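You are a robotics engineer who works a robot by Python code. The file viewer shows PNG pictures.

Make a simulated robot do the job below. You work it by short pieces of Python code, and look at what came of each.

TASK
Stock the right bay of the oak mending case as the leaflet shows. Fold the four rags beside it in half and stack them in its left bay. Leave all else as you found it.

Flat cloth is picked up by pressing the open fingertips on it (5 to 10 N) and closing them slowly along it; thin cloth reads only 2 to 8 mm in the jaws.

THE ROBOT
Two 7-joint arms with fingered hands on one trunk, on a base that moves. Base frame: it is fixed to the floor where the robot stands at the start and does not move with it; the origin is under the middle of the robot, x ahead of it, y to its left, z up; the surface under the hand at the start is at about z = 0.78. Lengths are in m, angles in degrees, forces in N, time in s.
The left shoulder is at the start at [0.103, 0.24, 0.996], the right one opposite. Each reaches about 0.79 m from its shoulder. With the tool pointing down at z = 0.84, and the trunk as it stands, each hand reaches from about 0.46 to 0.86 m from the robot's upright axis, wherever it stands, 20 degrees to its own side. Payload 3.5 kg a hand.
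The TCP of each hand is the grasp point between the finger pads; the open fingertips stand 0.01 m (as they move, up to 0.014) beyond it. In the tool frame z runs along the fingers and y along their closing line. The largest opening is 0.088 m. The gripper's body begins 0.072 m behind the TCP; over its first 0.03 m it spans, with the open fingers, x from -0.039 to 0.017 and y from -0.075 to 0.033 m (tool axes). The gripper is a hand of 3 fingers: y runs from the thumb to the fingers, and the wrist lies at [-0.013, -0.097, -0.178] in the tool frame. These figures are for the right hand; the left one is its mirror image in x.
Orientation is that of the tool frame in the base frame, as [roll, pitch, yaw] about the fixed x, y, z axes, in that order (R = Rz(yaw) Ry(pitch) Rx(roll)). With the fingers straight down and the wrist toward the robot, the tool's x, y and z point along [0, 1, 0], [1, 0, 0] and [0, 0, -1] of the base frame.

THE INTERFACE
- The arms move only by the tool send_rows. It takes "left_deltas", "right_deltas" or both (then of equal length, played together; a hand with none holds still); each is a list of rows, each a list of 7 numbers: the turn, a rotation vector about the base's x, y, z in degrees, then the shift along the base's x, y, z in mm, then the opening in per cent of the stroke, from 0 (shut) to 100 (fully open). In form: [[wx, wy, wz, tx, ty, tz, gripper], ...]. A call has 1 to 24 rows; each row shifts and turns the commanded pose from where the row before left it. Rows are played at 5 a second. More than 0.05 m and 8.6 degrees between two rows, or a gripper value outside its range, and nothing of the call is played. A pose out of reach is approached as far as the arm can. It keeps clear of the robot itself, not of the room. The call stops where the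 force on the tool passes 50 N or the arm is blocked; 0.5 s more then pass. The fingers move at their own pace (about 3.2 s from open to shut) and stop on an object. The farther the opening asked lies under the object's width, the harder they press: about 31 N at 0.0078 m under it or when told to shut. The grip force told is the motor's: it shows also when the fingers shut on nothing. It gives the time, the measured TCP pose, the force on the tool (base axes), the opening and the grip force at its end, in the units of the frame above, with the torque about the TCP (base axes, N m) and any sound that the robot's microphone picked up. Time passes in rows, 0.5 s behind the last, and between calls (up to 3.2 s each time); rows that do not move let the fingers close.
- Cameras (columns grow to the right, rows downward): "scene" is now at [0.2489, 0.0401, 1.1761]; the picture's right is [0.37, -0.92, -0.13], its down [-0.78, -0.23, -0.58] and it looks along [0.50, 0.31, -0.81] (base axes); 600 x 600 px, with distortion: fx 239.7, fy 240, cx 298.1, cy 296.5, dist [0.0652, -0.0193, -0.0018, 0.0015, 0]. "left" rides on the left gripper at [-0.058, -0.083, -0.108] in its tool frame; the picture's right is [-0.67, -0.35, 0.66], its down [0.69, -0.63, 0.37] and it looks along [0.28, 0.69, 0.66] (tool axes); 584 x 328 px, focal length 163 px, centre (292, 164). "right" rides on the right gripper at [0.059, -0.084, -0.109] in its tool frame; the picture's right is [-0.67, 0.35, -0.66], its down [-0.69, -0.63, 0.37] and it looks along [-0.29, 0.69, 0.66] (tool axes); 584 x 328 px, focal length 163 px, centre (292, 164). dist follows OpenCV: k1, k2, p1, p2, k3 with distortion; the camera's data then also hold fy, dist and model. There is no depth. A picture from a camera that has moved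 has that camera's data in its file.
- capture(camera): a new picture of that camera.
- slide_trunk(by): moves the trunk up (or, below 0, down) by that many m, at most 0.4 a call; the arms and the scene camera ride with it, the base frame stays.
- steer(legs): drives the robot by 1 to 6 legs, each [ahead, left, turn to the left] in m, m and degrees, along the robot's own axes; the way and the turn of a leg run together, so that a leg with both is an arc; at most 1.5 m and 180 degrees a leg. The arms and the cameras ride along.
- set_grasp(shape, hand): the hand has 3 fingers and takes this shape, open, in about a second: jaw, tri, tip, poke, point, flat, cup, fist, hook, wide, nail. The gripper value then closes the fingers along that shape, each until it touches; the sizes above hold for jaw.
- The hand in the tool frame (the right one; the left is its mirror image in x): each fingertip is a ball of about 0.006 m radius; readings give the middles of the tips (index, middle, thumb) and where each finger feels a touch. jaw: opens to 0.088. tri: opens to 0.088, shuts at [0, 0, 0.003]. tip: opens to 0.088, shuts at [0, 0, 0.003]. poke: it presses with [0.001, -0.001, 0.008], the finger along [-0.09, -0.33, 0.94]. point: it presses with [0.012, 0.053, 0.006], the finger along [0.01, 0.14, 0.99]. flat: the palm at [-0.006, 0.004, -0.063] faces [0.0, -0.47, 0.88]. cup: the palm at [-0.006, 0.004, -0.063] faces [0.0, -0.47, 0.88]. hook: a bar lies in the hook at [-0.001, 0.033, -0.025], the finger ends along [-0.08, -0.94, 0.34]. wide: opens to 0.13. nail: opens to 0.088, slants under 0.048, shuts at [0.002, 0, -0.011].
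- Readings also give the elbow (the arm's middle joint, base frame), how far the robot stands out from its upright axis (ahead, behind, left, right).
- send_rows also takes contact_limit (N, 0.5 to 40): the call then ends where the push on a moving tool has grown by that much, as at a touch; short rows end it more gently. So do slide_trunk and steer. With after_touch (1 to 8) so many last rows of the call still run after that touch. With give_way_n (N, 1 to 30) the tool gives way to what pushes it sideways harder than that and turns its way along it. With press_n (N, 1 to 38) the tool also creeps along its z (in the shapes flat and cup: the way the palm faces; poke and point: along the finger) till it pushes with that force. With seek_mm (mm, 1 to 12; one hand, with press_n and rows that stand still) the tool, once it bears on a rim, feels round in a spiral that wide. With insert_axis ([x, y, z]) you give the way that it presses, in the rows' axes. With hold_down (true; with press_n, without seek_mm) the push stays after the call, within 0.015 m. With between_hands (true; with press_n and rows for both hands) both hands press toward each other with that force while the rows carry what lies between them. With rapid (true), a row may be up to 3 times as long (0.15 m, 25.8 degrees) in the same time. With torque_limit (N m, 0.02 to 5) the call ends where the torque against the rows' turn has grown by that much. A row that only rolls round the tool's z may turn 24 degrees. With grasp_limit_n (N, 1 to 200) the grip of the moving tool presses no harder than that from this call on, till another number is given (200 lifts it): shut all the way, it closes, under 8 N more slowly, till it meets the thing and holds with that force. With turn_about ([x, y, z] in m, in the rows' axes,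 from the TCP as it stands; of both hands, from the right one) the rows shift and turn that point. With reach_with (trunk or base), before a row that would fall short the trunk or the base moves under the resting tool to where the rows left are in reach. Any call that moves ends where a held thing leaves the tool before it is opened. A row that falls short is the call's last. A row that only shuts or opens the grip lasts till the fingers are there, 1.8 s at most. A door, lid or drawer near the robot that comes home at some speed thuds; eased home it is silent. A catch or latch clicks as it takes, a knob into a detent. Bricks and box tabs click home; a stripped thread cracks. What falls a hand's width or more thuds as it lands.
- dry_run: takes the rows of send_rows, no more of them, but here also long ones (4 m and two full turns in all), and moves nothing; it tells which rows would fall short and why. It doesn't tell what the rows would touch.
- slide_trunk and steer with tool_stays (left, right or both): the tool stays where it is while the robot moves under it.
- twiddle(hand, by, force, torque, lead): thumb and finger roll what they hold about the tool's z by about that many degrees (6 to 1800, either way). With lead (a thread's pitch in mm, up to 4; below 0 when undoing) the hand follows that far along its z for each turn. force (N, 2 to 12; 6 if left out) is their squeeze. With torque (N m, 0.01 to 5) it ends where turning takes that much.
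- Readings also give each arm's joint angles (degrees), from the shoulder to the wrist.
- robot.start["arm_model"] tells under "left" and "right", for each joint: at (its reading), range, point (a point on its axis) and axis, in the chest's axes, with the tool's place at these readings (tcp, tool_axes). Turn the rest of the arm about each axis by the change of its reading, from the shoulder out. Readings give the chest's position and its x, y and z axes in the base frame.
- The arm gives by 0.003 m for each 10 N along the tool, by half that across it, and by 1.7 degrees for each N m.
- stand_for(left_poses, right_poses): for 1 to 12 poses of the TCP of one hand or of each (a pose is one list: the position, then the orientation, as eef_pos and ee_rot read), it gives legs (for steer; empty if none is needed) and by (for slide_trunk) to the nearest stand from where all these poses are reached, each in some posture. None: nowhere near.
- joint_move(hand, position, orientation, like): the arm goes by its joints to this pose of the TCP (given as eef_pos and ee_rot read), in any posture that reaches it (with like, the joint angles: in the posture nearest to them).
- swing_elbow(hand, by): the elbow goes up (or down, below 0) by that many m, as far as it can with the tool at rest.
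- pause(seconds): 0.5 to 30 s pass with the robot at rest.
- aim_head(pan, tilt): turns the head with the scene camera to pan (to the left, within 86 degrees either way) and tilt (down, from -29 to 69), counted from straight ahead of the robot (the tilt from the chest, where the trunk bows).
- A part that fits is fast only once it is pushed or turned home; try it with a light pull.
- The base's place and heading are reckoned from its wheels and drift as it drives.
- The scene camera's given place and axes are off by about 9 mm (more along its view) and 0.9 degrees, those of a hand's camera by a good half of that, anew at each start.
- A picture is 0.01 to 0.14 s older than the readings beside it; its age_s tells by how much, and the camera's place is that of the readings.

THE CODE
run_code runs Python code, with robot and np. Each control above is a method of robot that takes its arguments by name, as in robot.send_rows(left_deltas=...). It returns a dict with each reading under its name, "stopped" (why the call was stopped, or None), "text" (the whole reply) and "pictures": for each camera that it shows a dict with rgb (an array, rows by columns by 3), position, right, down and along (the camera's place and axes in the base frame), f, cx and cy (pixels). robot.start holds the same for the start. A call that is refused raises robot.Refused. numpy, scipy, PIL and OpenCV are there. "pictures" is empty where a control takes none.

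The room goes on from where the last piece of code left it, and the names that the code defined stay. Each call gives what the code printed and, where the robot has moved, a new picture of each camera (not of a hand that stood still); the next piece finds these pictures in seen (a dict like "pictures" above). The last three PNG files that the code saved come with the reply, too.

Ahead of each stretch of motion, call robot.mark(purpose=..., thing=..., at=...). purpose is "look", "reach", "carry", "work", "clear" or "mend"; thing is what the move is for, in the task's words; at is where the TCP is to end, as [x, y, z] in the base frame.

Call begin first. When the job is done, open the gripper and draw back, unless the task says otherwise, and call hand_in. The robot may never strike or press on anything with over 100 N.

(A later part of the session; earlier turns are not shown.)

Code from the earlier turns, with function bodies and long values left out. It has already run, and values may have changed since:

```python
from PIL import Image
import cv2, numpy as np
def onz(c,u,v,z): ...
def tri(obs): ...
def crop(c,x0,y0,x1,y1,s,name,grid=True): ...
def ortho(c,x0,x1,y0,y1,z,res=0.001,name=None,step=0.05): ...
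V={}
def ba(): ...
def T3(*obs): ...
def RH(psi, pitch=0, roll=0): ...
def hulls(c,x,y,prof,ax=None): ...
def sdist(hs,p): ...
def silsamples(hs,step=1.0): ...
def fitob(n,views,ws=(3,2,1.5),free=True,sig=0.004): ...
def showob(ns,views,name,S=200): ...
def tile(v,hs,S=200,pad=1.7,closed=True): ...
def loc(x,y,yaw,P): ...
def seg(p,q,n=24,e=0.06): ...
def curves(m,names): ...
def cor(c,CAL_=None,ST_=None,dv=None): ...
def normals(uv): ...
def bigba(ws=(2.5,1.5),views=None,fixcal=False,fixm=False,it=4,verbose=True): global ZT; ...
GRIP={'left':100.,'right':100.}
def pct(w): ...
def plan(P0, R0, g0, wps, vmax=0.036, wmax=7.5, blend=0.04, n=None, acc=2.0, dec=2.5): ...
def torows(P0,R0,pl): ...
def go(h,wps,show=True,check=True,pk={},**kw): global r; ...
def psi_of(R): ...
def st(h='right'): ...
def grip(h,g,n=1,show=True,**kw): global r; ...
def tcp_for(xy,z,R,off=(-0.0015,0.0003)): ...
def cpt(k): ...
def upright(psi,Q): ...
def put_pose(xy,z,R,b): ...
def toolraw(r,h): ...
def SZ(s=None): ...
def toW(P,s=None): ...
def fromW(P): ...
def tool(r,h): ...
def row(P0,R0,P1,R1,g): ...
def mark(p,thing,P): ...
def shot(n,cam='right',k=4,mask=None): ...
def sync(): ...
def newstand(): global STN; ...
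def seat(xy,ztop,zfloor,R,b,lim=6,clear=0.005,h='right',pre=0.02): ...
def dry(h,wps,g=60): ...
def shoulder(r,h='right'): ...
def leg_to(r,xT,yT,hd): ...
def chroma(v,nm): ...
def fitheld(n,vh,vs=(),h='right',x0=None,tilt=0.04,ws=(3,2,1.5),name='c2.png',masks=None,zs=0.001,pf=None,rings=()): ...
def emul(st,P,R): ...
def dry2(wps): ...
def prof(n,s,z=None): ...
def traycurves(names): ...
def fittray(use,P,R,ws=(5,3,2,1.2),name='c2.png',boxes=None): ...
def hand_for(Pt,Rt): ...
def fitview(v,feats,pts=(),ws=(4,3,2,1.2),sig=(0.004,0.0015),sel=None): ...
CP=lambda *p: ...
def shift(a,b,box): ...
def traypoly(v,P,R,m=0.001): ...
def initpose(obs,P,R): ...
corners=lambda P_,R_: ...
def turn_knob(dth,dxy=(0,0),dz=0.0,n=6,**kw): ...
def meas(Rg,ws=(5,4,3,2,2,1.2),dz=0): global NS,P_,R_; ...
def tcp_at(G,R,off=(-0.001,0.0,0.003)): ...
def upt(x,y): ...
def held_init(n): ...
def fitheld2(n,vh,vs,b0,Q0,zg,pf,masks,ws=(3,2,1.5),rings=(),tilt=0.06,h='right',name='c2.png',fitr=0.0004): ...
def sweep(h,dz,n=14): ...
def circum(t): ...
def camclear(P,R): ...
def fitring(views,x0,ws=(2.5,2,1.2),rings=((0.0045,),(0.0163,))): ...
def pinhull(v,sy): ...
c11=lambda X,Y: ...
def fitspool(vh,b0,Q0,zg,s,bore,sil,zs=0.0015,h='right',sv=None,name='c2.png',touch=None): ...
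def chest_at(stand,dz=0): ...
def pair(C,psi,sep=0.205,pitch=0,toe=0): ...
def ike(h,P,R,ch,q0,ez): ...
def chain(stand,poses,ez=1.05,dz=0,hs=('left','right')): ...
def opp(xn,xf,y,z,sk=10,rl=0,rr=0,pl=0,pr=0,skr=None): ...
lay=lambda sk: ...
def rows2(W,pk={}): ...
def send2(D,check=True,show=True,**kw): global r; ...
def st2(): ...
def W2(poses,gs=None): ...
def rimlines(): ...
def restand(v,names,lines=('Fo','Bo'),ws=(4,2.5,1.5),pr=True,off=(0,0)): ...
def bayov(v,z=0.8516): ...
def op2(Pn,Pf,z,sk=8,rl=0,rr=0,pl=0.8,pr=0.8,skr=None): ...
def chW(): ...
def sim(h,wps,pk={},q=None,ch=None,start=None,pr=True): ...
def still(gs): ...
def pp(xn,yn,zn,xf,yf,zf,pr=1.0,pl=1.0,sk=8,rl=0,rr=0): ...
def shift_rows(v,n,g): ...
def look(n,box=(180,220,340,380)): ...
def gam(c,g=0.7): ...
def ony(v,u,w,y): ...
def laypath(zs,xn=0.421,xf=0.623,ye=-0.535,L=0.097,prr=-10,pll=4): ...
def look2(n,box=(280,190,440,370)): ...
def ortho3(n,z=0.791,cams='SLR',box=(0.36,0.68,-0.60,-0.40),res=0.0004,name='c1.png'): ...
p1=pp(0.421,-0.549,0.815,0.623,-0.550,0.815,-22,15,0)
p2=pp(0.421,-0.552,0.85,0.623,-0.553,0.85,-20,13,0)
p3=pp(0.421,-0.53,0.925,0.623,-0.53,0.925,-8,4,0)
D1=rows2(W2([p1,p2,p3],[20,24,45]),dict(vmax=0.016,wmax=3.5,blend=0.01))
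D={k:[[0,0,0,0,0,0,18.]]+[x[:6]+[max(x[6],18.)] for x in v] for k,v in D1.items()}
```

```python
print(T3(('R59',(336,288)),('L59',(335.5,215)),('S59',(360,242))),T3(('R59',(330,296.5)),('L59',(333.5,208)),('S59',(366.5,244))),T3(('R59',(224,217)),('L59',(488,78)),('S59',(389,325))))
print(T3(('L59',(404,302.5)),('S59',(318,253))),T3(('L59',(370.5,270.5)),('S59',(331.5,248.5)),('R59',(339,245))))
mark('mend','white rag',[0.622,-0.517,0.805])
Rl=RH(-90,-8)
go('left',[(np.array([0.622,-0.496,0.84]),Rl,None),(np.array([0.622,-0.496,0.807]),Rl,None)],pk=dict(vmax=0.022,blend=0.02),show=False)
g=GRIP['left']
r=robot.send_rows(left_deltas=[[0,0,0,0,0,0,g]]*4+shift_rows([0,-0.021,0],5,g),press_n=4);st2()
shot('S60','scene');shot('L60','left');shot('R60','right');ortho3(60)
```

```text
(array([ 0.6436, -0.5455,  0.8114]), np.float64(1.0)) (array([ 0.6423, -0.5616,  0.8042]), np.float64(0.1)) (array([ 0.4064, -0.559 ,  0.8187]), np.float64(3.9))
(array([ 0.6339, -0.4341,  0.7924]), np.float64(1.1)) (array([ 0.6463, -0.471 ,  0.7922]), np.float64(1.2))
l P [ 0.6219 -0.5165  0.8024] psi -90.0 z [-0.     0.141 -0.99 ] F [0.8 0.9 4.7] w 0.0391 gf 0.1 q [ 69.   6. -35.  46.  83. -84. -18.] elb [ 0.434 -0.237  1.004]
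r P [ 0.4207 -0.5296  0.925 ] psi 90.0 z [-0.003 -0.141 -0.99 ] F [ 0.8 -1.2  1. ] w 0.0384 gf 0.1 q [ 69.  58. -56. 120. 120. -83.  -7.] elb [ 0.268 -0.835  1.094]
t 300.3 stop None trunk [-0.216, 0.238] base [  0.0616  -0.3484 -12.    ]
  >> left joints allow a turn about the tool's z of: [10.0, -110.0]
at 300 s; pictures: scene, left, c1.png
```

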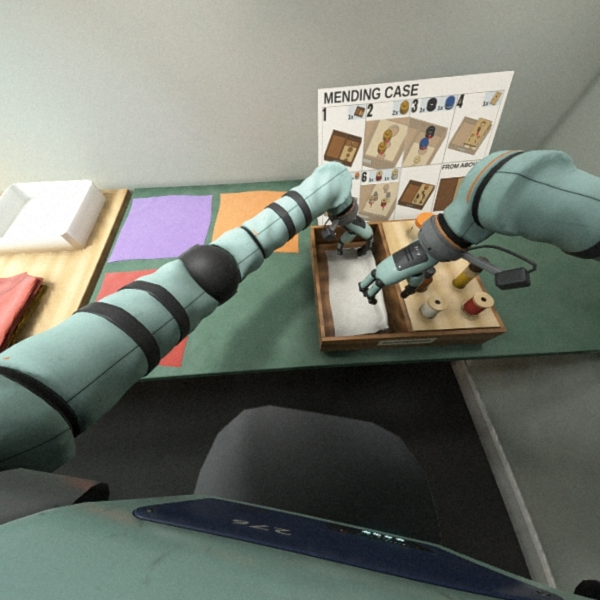

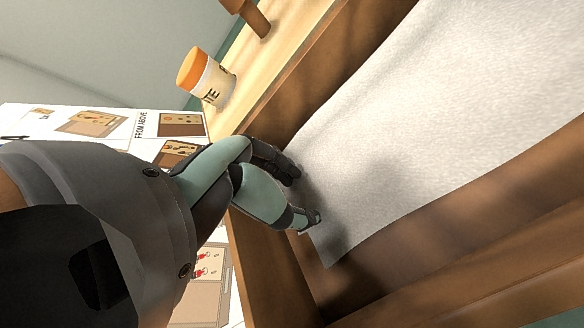

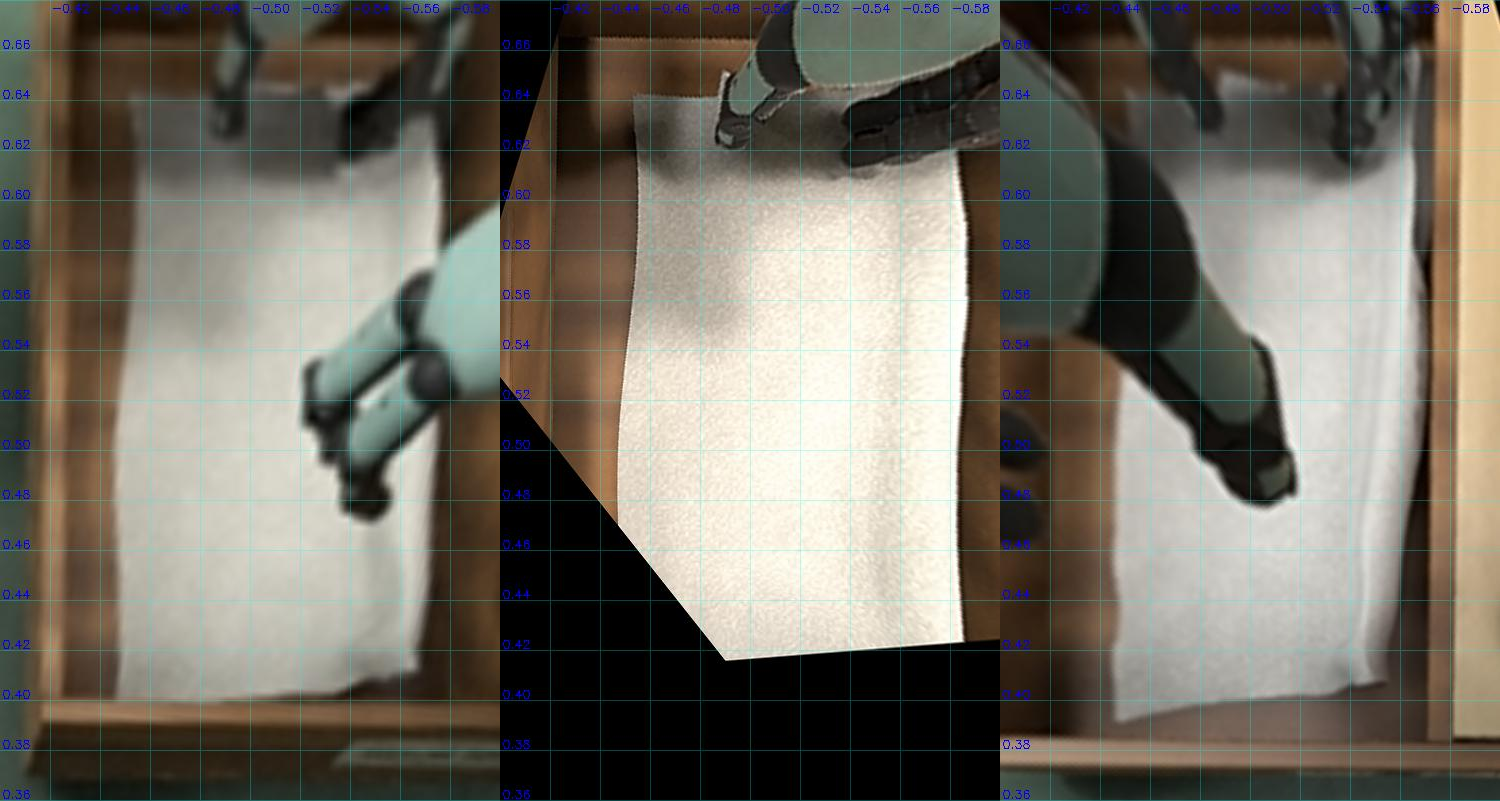

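```python
mark('mend','white rag',[0.622,-0.492,0.803])
g=GRIP['left'];Rl=RH(-90,6)
go('left',[(np.array([0.622,-0.521,0.810]),RH(-90,-1),None),(np.array([0.622,-0.524,0.8045]),Rl,None)],pk=dict(n=5,blend=0.004),show=False)
r=robot.send_rows(left_deltas=[[0,0,0,0,0,0,g]]*3+shift_rows([0,0.030,0],6,g),press_n=4);st2()
shot('S61','scene');shot('L61','left');shot('R61','right',8);ortho3(61)
crop(gam(V['R61'],0.8),255,200,375,320,8,'c2.png');crop(gam(V['L61'],0.8),240,110,420,290,5,'c3.png')
```

```text
l P [ 0.6217 -0.4942  0.8021] psi -89.9 z [-0.002 -0.101 -0.995] F [-2.  -2.2  4. ] w 0.0384 gf 0.2 q [ 58.  12. -29.  60.  88. -78. -26.] elb [ 0.422 -0.182  0.961]
r P [ 0.4208 -0.5296  0.9249] psi 90.0 z [-0.003 -0.139 -0.99 ] F [ 0.3 -1.4  0.8] w 0.0384 gf 0.1 q [ 69.  58. -56. 120. 120. -83.  -7.] elb [ 0.268 -0.835  1.094]
t 304.1 stop None trunk [-0.216, 0.238] base [  0.0616  -0.3484 -12.    ]
  >> left joints allow a turn about the tool's z of: [30.0, -110.0]
at 304 s; pictures: scene, left, c1.png, c2.png, c3.png
```

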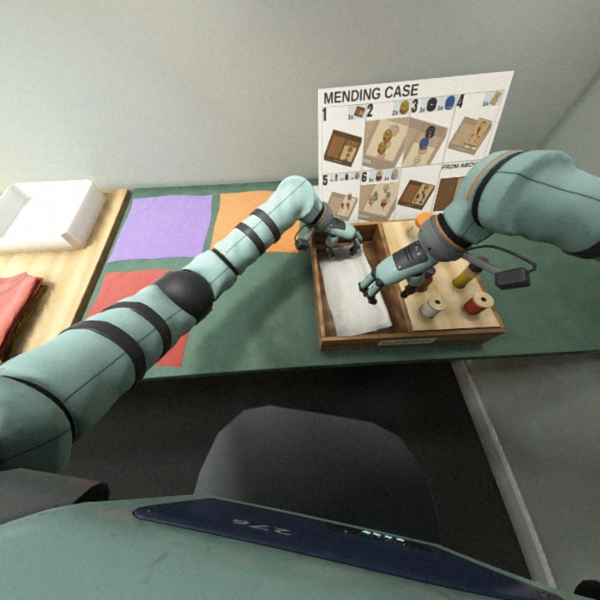

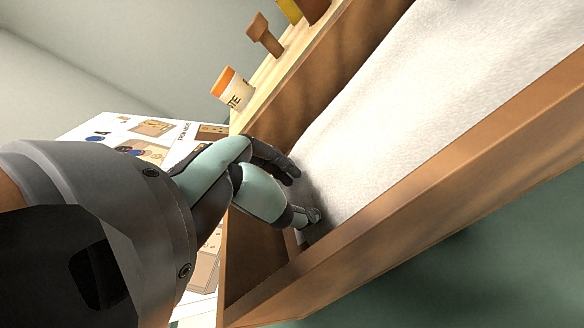

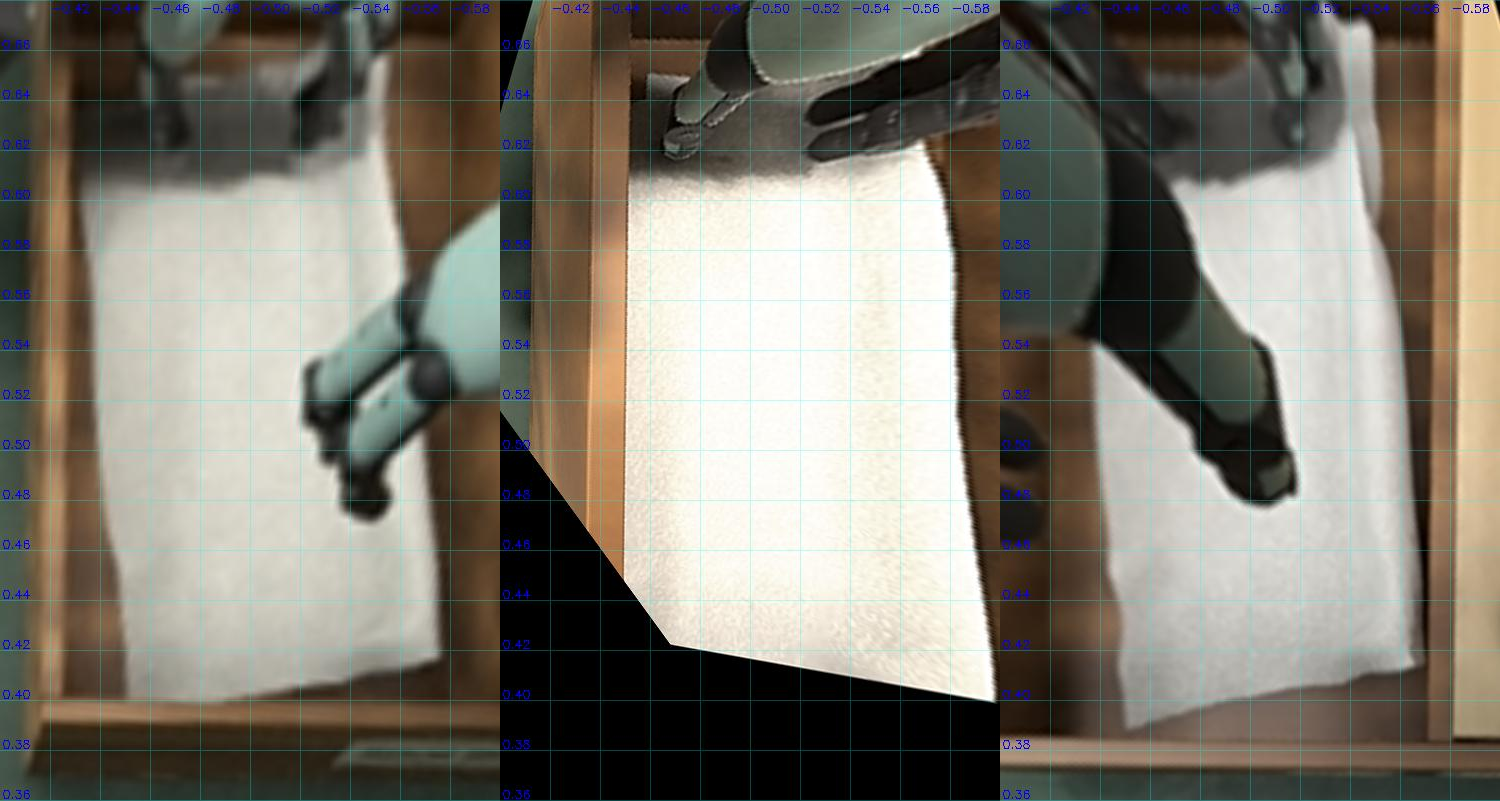

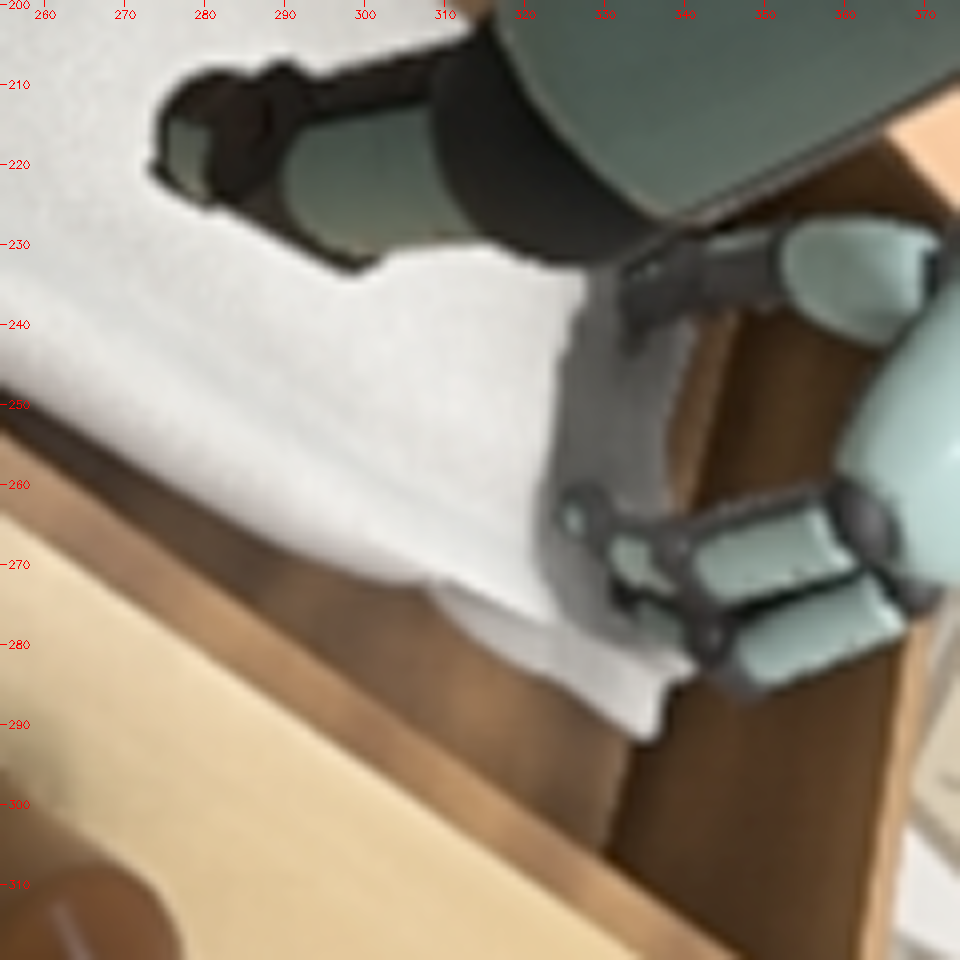

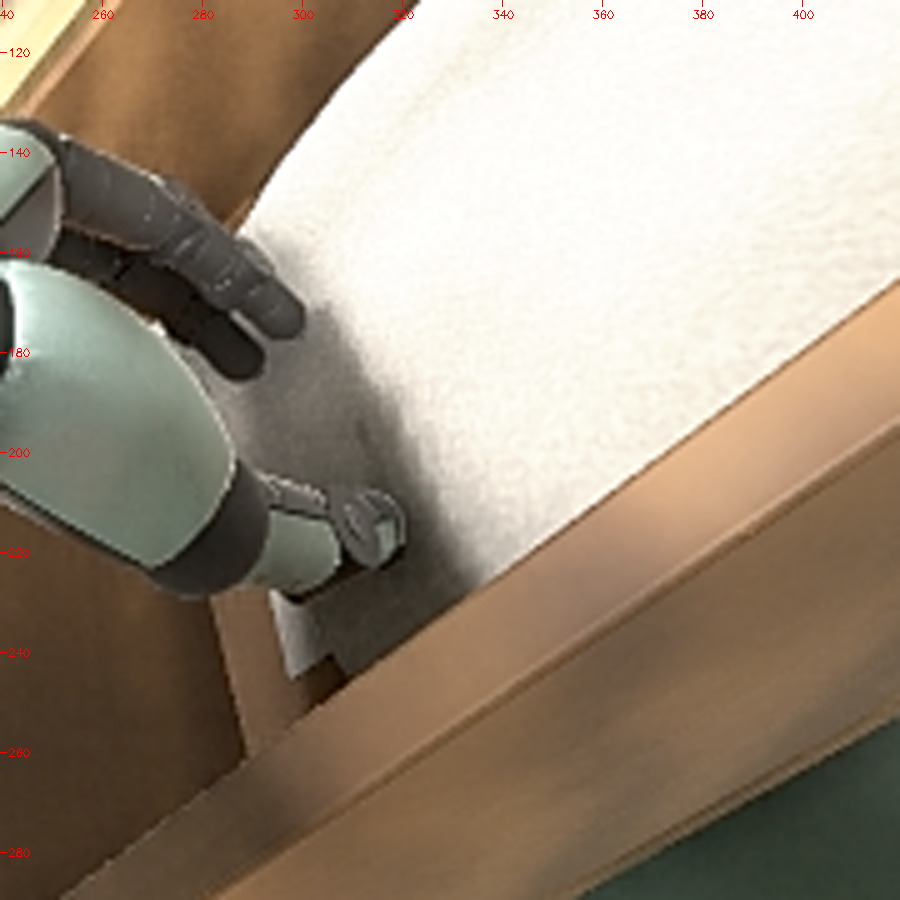

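```python
c=cor('R61')
for uv,z in(((341,283),0.811),((336,292),0.804),((323,276),0.808),((308,272),0.803)): print(onz(c,*uv,z).round(4))
mark('mend','white rag',[0.63,-0.531,0.808])
go('left',[(np.array([0.623,-0.497,0.826]),RH(-90,5),40),(np.array([0.630,-0.531,0.830]),RH(-90,4),27)],pk=dict(vmax=0.014,blend=0.01))
shot('S62','scene',8);shot('L62','left');shot('R62','right',8)
crop(gam(V['S62'],0.8),325,225,385,285,14,'c1.png');crop(gam(V['R62'],0.8),280,240,380,320,10,'c2.png');crop(gam(V['L62'],0.9),250,130,390,270,7,'c3.png')
```

```text
[ 0.6534 -0.5347  0.811 ]
[ 0.6547 -0.5503  0.804 ]
[ 0.6087 -0.5432  0.808 ]
[ 0.5788 -0.5513  0.803 ]
left t 305.8 stop None P [ 0.6297 -0.5311  0.828 ] psi -90.1 z [-0.    -0.071 -0.997] F [-0.9 -0.6  1.3] Tq [ 0.01 -0.    0.14] w 0.0223 gf 0.1 
   q [66.4, 8.1, -30.0, 51.2, 86.9, -78.6, -24.8] elb [ 0.435 -0.217  0.992] trunk [-0.216, 0.238] base [  0.0616  -0.3484 -12.    ]
  >> left joints allow a turn about the tool's z of: [20.0, -120.0]
at 306 s; pictures: scene, left, c1.png, c2.png, c3.png
```

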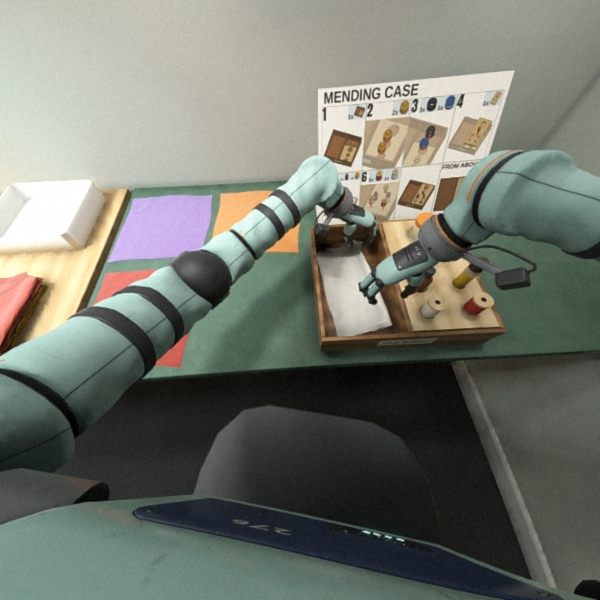

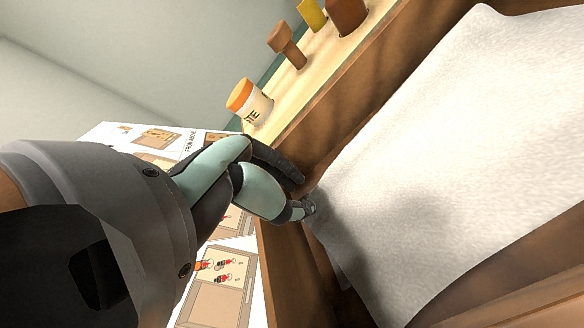

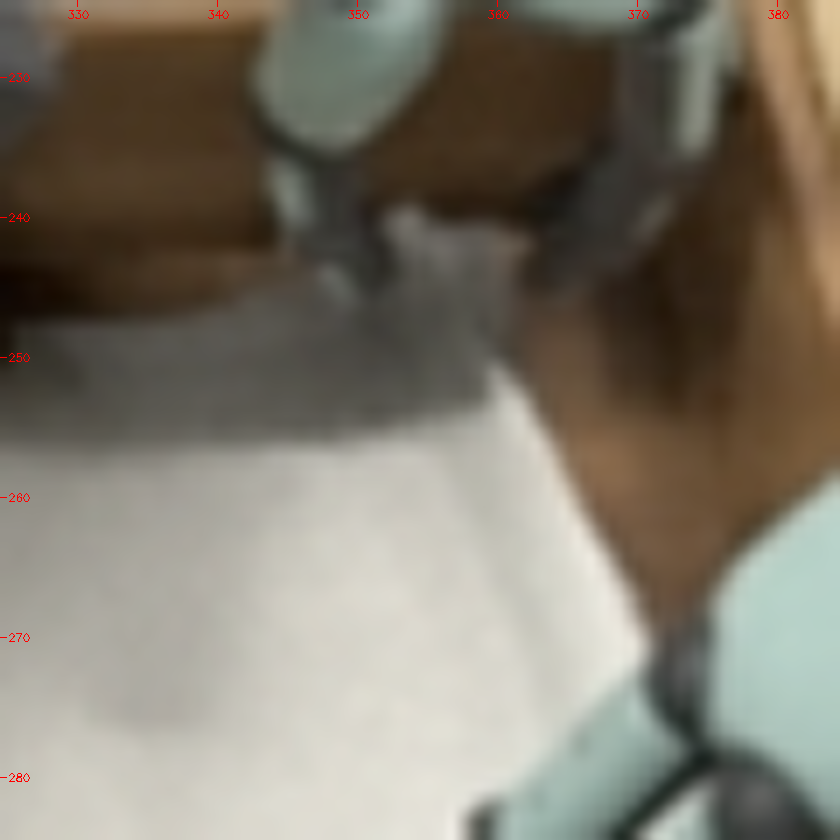

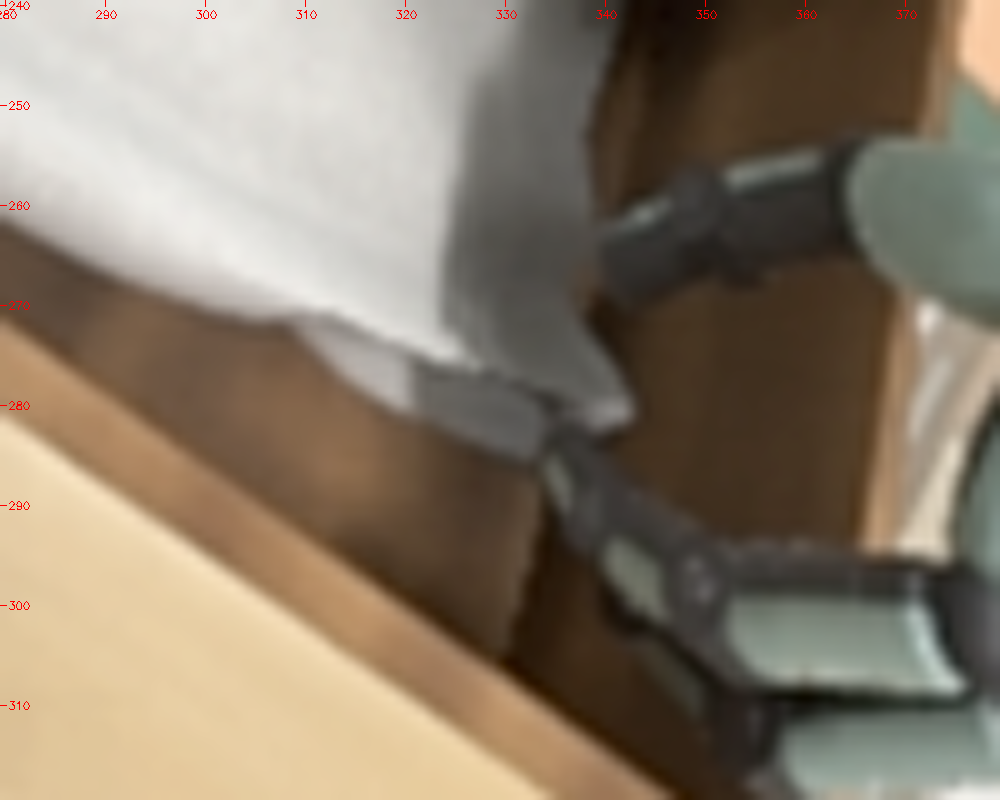

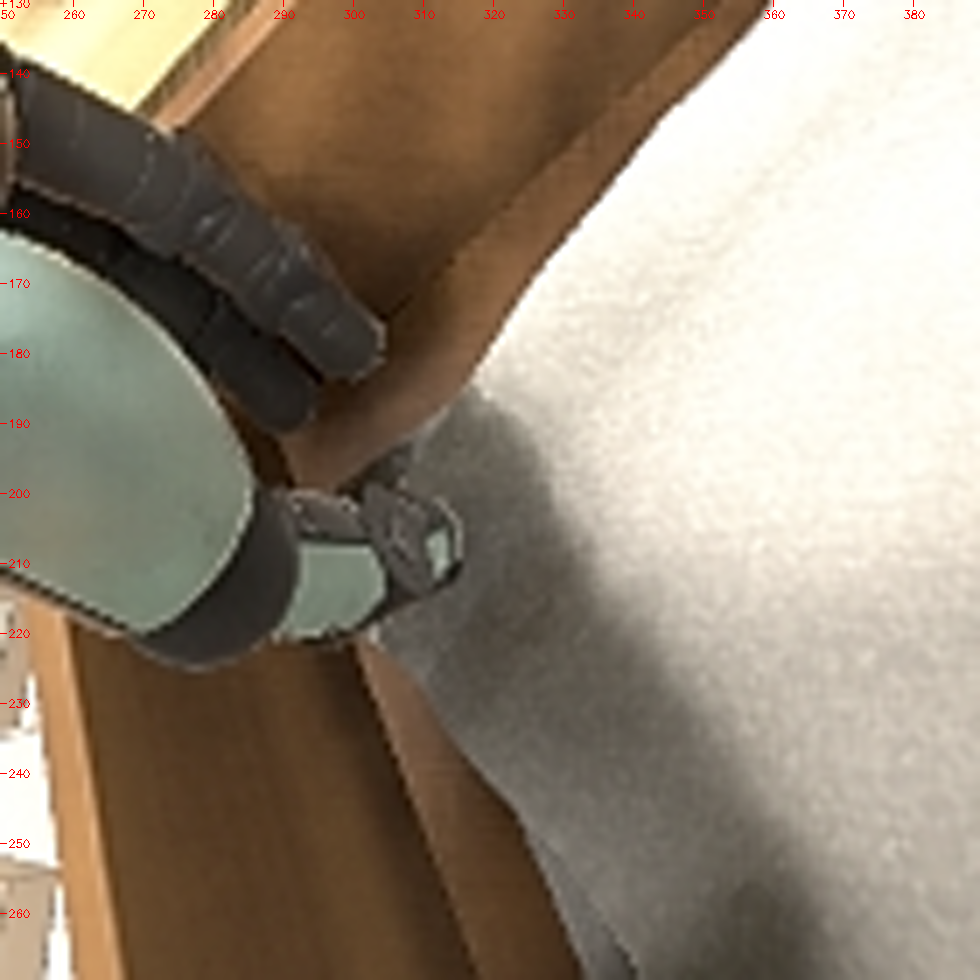

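```python
print(T3(('R62',(342,280.7)),('S62',(353.5,239.3))))
def curve_match(v1,pts1,v2,pts2):
    c1,c2=cor(v1),cor(v2);p2=np.array(pts2,float);t=np.linspace(0,len(p2)-1,200);d2=np.stack([np.interp(t,np.arange(len(p2)),p2[:,k]) for k in(0,1)],1)
    for uv in pts1:
        best=min(((np.abs(tri([(c1,*uv),(c2,*w)])[1]).max(),i) for i,w in enumerate(d2)))
        print(uv,tri([(c1,*uv),(c2,*d2[best[1]])])[0].round(4),best)
curve_match('R62',[(334,279),(329,277),(324,275.5),(318,273),(312,271)],'L62',[(305,203),(309,192.5),(316,185),(322,176),(327,168),(335,159),(345,147)])
```

```text
(array([ 0.6586, -0.5295,  0.808 ]), np.float64(0.1))
(334, 279) [ 0.6413 -0.535   0.8044] (np.float64(0.0), 0)
(329, 277) [ 0.622  -0.5389  0.8093] (np.float64(0.0), 54)
(324, 275.5) [ 0.6095 -0.542   0.8093] (np.float64(0.0), 92)
(318, 273) [ 0.5927 -0.5451  0.8111] (np.float64(0.0), 145)
(312, 271) [ 0.58   -0.548   0.8099] (np.float64(0.1), 177)
at 306 s; pictures: none, as the robot has not moved
```

```python
go('left',[(np.array([0.632,-0.531,0.8062]),RH(-90,5),None)],pk=dict(n=5),show=False)
grip('left',0,1)
shot('S63','scene',6);shot('L63','left');shot('R63','right',8)
crop(gam(V['S63'],0.8),325,225,385,285,14,'c1.png');crop(gam(V['R63'],0.8),280,240,380,320,10,'c2.png');crop(gam(V['L63'],0.9),250,130,390,270,7,'c3.png')
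```

```text
left t 308.5 stop None P [ 0.6318 -0.5312  0.8061] psi -90.1 z [-0.    -0.08  -0.997] F [-0.4 -0.9  2.9] Tq [0.28 0.14 0.14] w 0.0 gf 21.1 
   q [65.9, 6.7, -29.5, 46.6, 86.4, -75.4, -30.1] elb [ 0.43  -0.222  0.989] trunk [-0.216, 0.238] base [  0.0616  -0.3484 -12.    ]
  >> left joints allow a turn about the tool's z of: [10.0, -110.0]
   tips [[-0.0064, 0.0027, 0.0042], [0.0095, 0.0019, 0.0051], [0.0002, -0.0073, 0.0032]]
at 310 s; pictures: scene, left, c1.png, c2.png, c3.png
```

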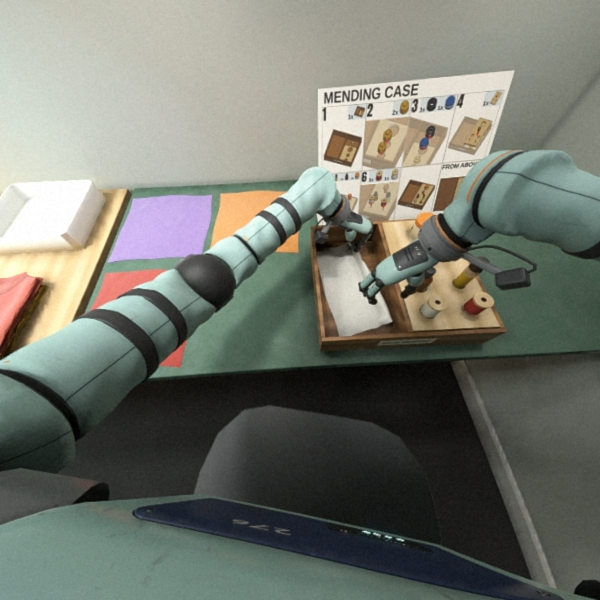

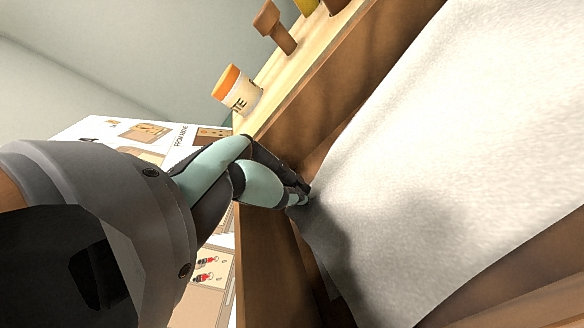

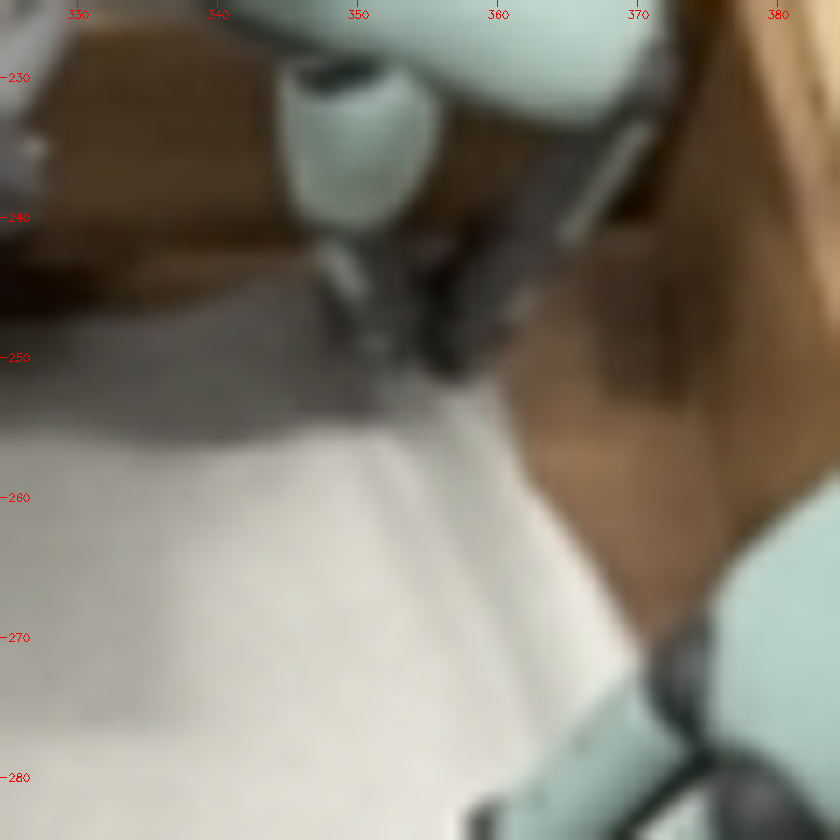

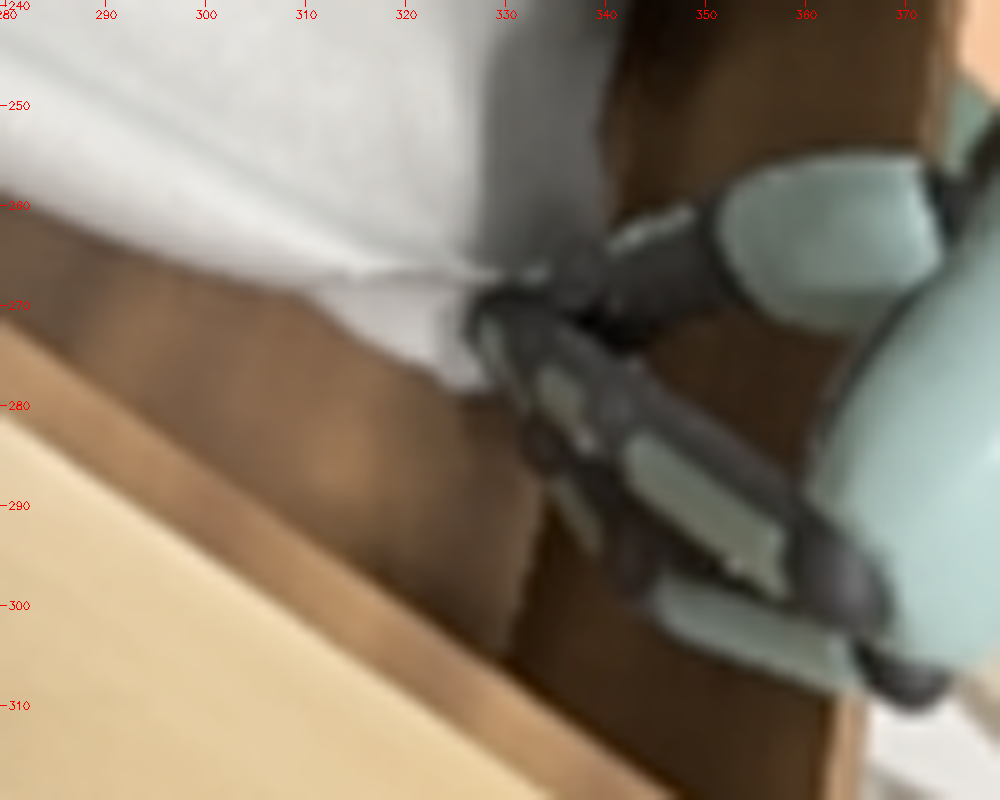

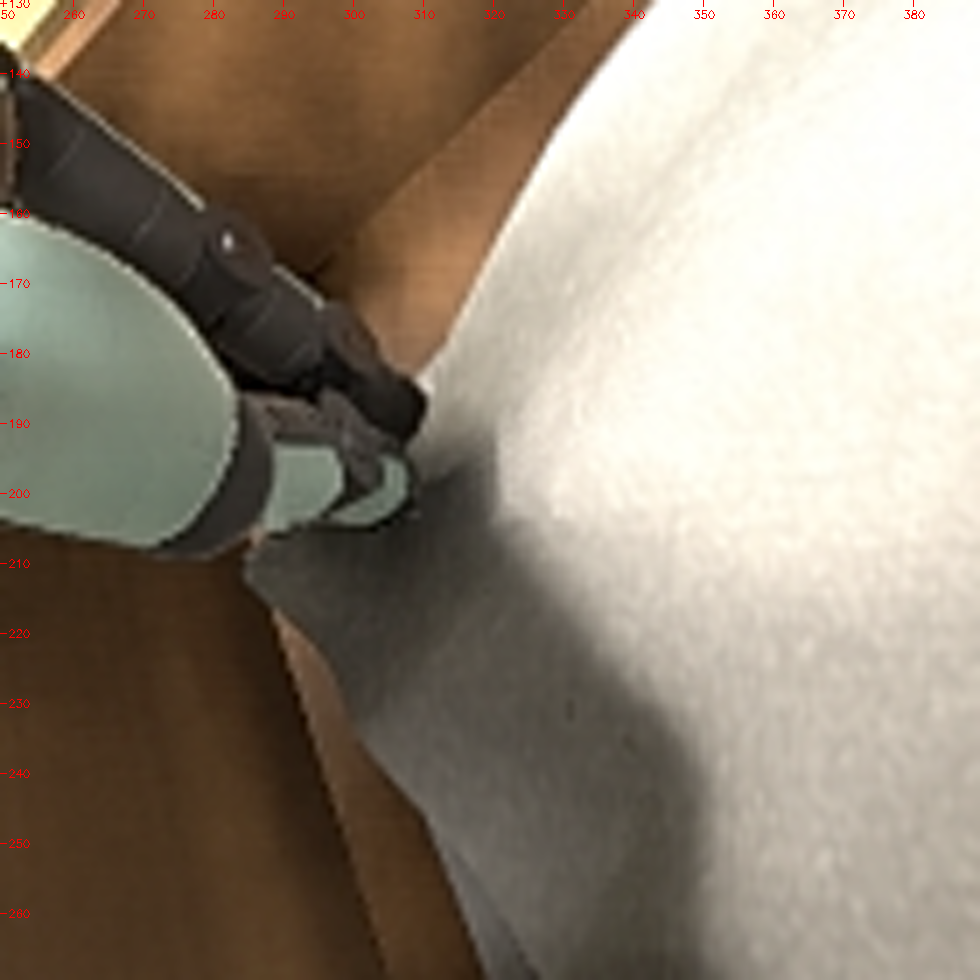

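```python
go('left',[(np.array([0.630,-0.535,0.83]),RH(-90,7),None),(np.array([0.628,-0.546,0.852]),RH(-90,11),None)],pk=dict(n=6))
shot('S64','scene',6);shot('L64','left');shot('R64','right',8);ortho3(64)
crop(gam(V['R64'],0.8),260,220,390,328,8,'c2.png')
```

```text
left t 311.4 stop None P [ 0.6285 -0.5456  0.8521] psi -90.2 z [ 0.001 -0.194 -0.981] F [ 0.6 -0.1 -1.5] Tq [-0.15  0.18  0.02] w 0.0 gf 31.1 
   q [65.1, 8.2, -27.0, 54.4, 89.0, -76.1, -26.9] elb [ 0.432 -0.214  0.987] trunk [-0.216, 0.238] base [  0.0616  -0.3484 -12.    ]
  >> left joints allow a turn about the tool's z of: [20.0, -110.0]
at 312 s; pictures: scene, left, c1.png, c2.png
```

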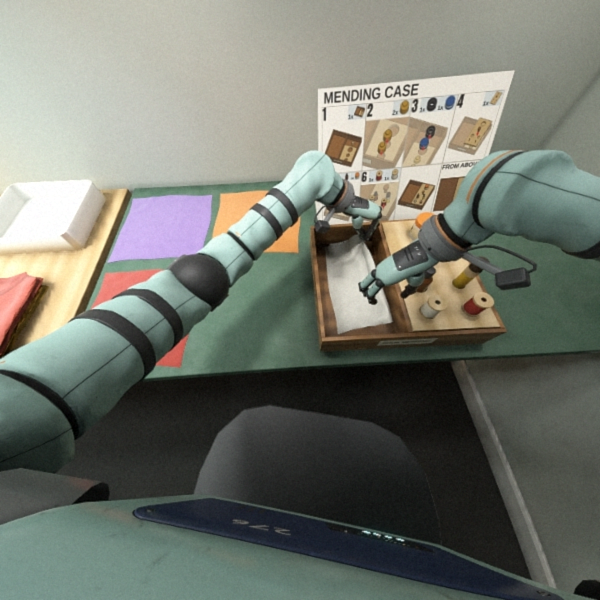

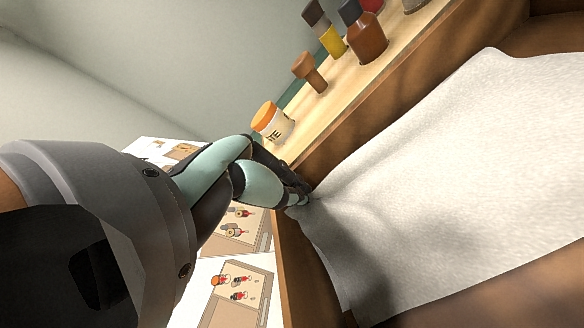

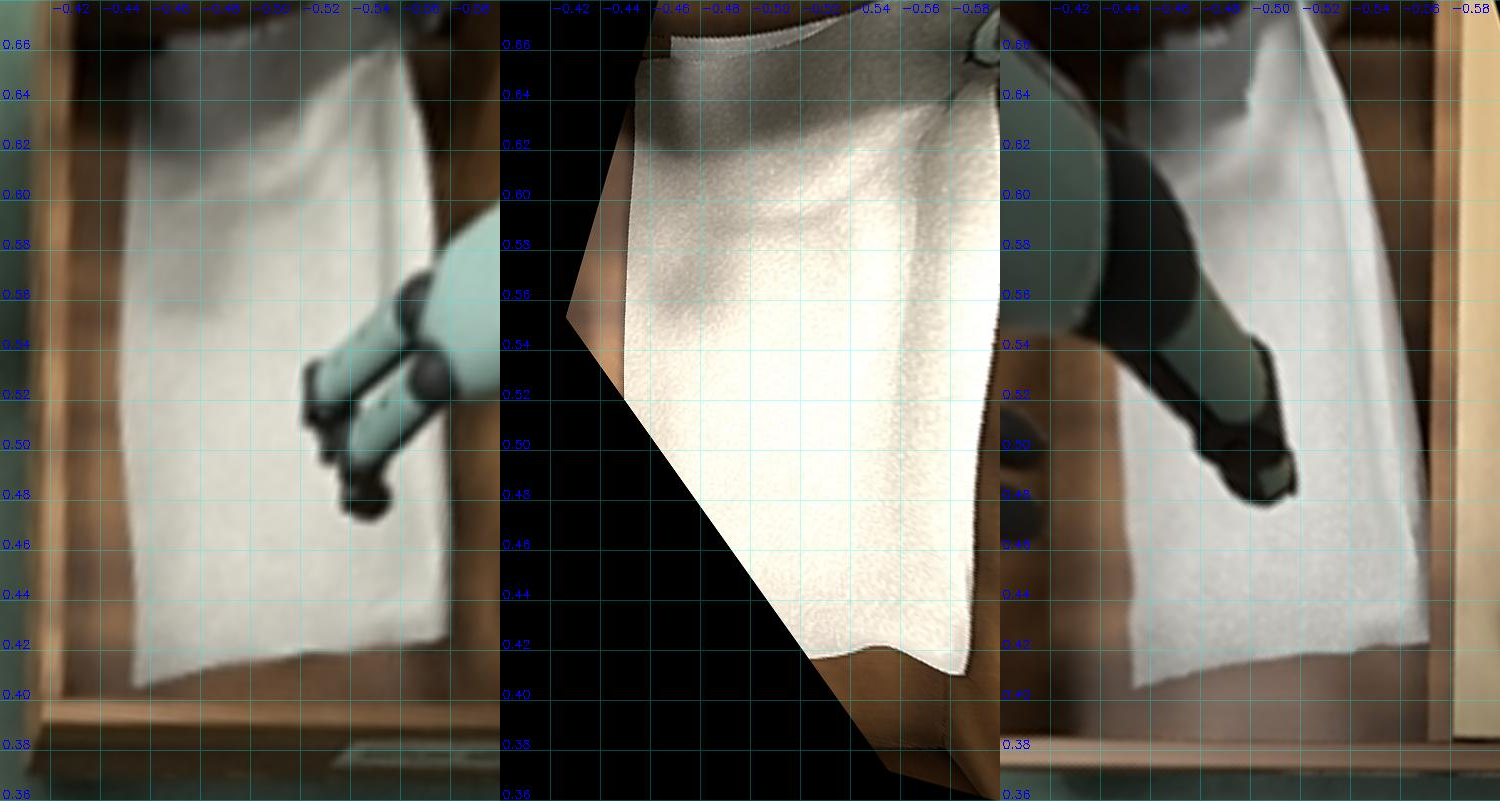

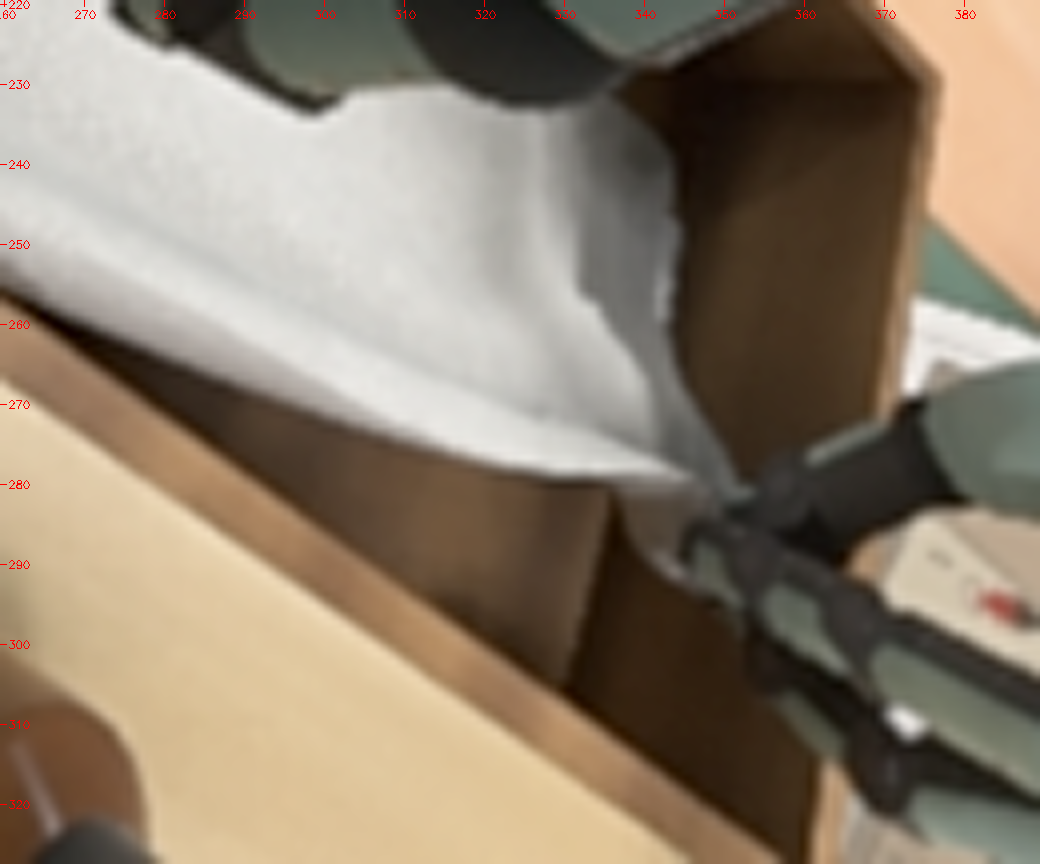

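```python
mark('mend','white rag',[0.622,-0.553,0.806])
go('left',[(np.array([0.622,-0.555,0.826]),RH(-90,16),None),(np.array([0.620,-0.555,0.805]),RH(-90,18),None)],pk=dict(n=7),show=False)
mark('clear','white rag',[0.62,-0.50,0.95])
P0,R0=tool(r,'left')
rows=[[0,0,0,0,0,0,14.]]+torows(P0,R0,plan(P0,R0,14,[(np.array([0.620,-0.553,0.84]),RH(-90,17),20),(np.array([0.62,-0.52,0.93]),RH(-90,5),45)],vmax=0.02,blend=0.015))
r=robot.send_rows(left_deltas=rows);GRIP['left']=rows[-1][6];st2()
shot('S65','scene',6);shot('L65','left');shot('R65','right',8);ortho3(65)
crop(gam(V['R65'],0.8),205,140,365,310,7,'c2.png');crop(gam(V['L65'],0.9),315,60,584,320,4,'c3.png')
```

```text
l P [ 0.6207 -0.5198  0.9308] psi -89.7 z [ 0.004 -0.092 -0.996] F [-0.2 -1.2 -0.2] w 0.0381 gf 0.0 q [ 70.  15. -30.  68.  94. -90.  -7.] elb [ 0.454 -0.193  1.017]
r P [ 0.421  -0.5296  0.9249] psi 90.0 z [-0.003 -0.139 -0.99 ] F [ 0.  -0.4  0.2] w 0.0384 gf 0.0 q [ 69.  58. -56. 120. 120. -83.  -7.] elb [ 0.268 -0.835  1.094]
t 316.4 stop None trunk [-0.216, 0.238] base [  0.0616  -0.3483 -12.    ]
  >> left joints allow a turn about the tool's z of: [40.0, -140.0]
at 316 s; pictures: scene, left, c1.png, c2.png, c3.png
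```

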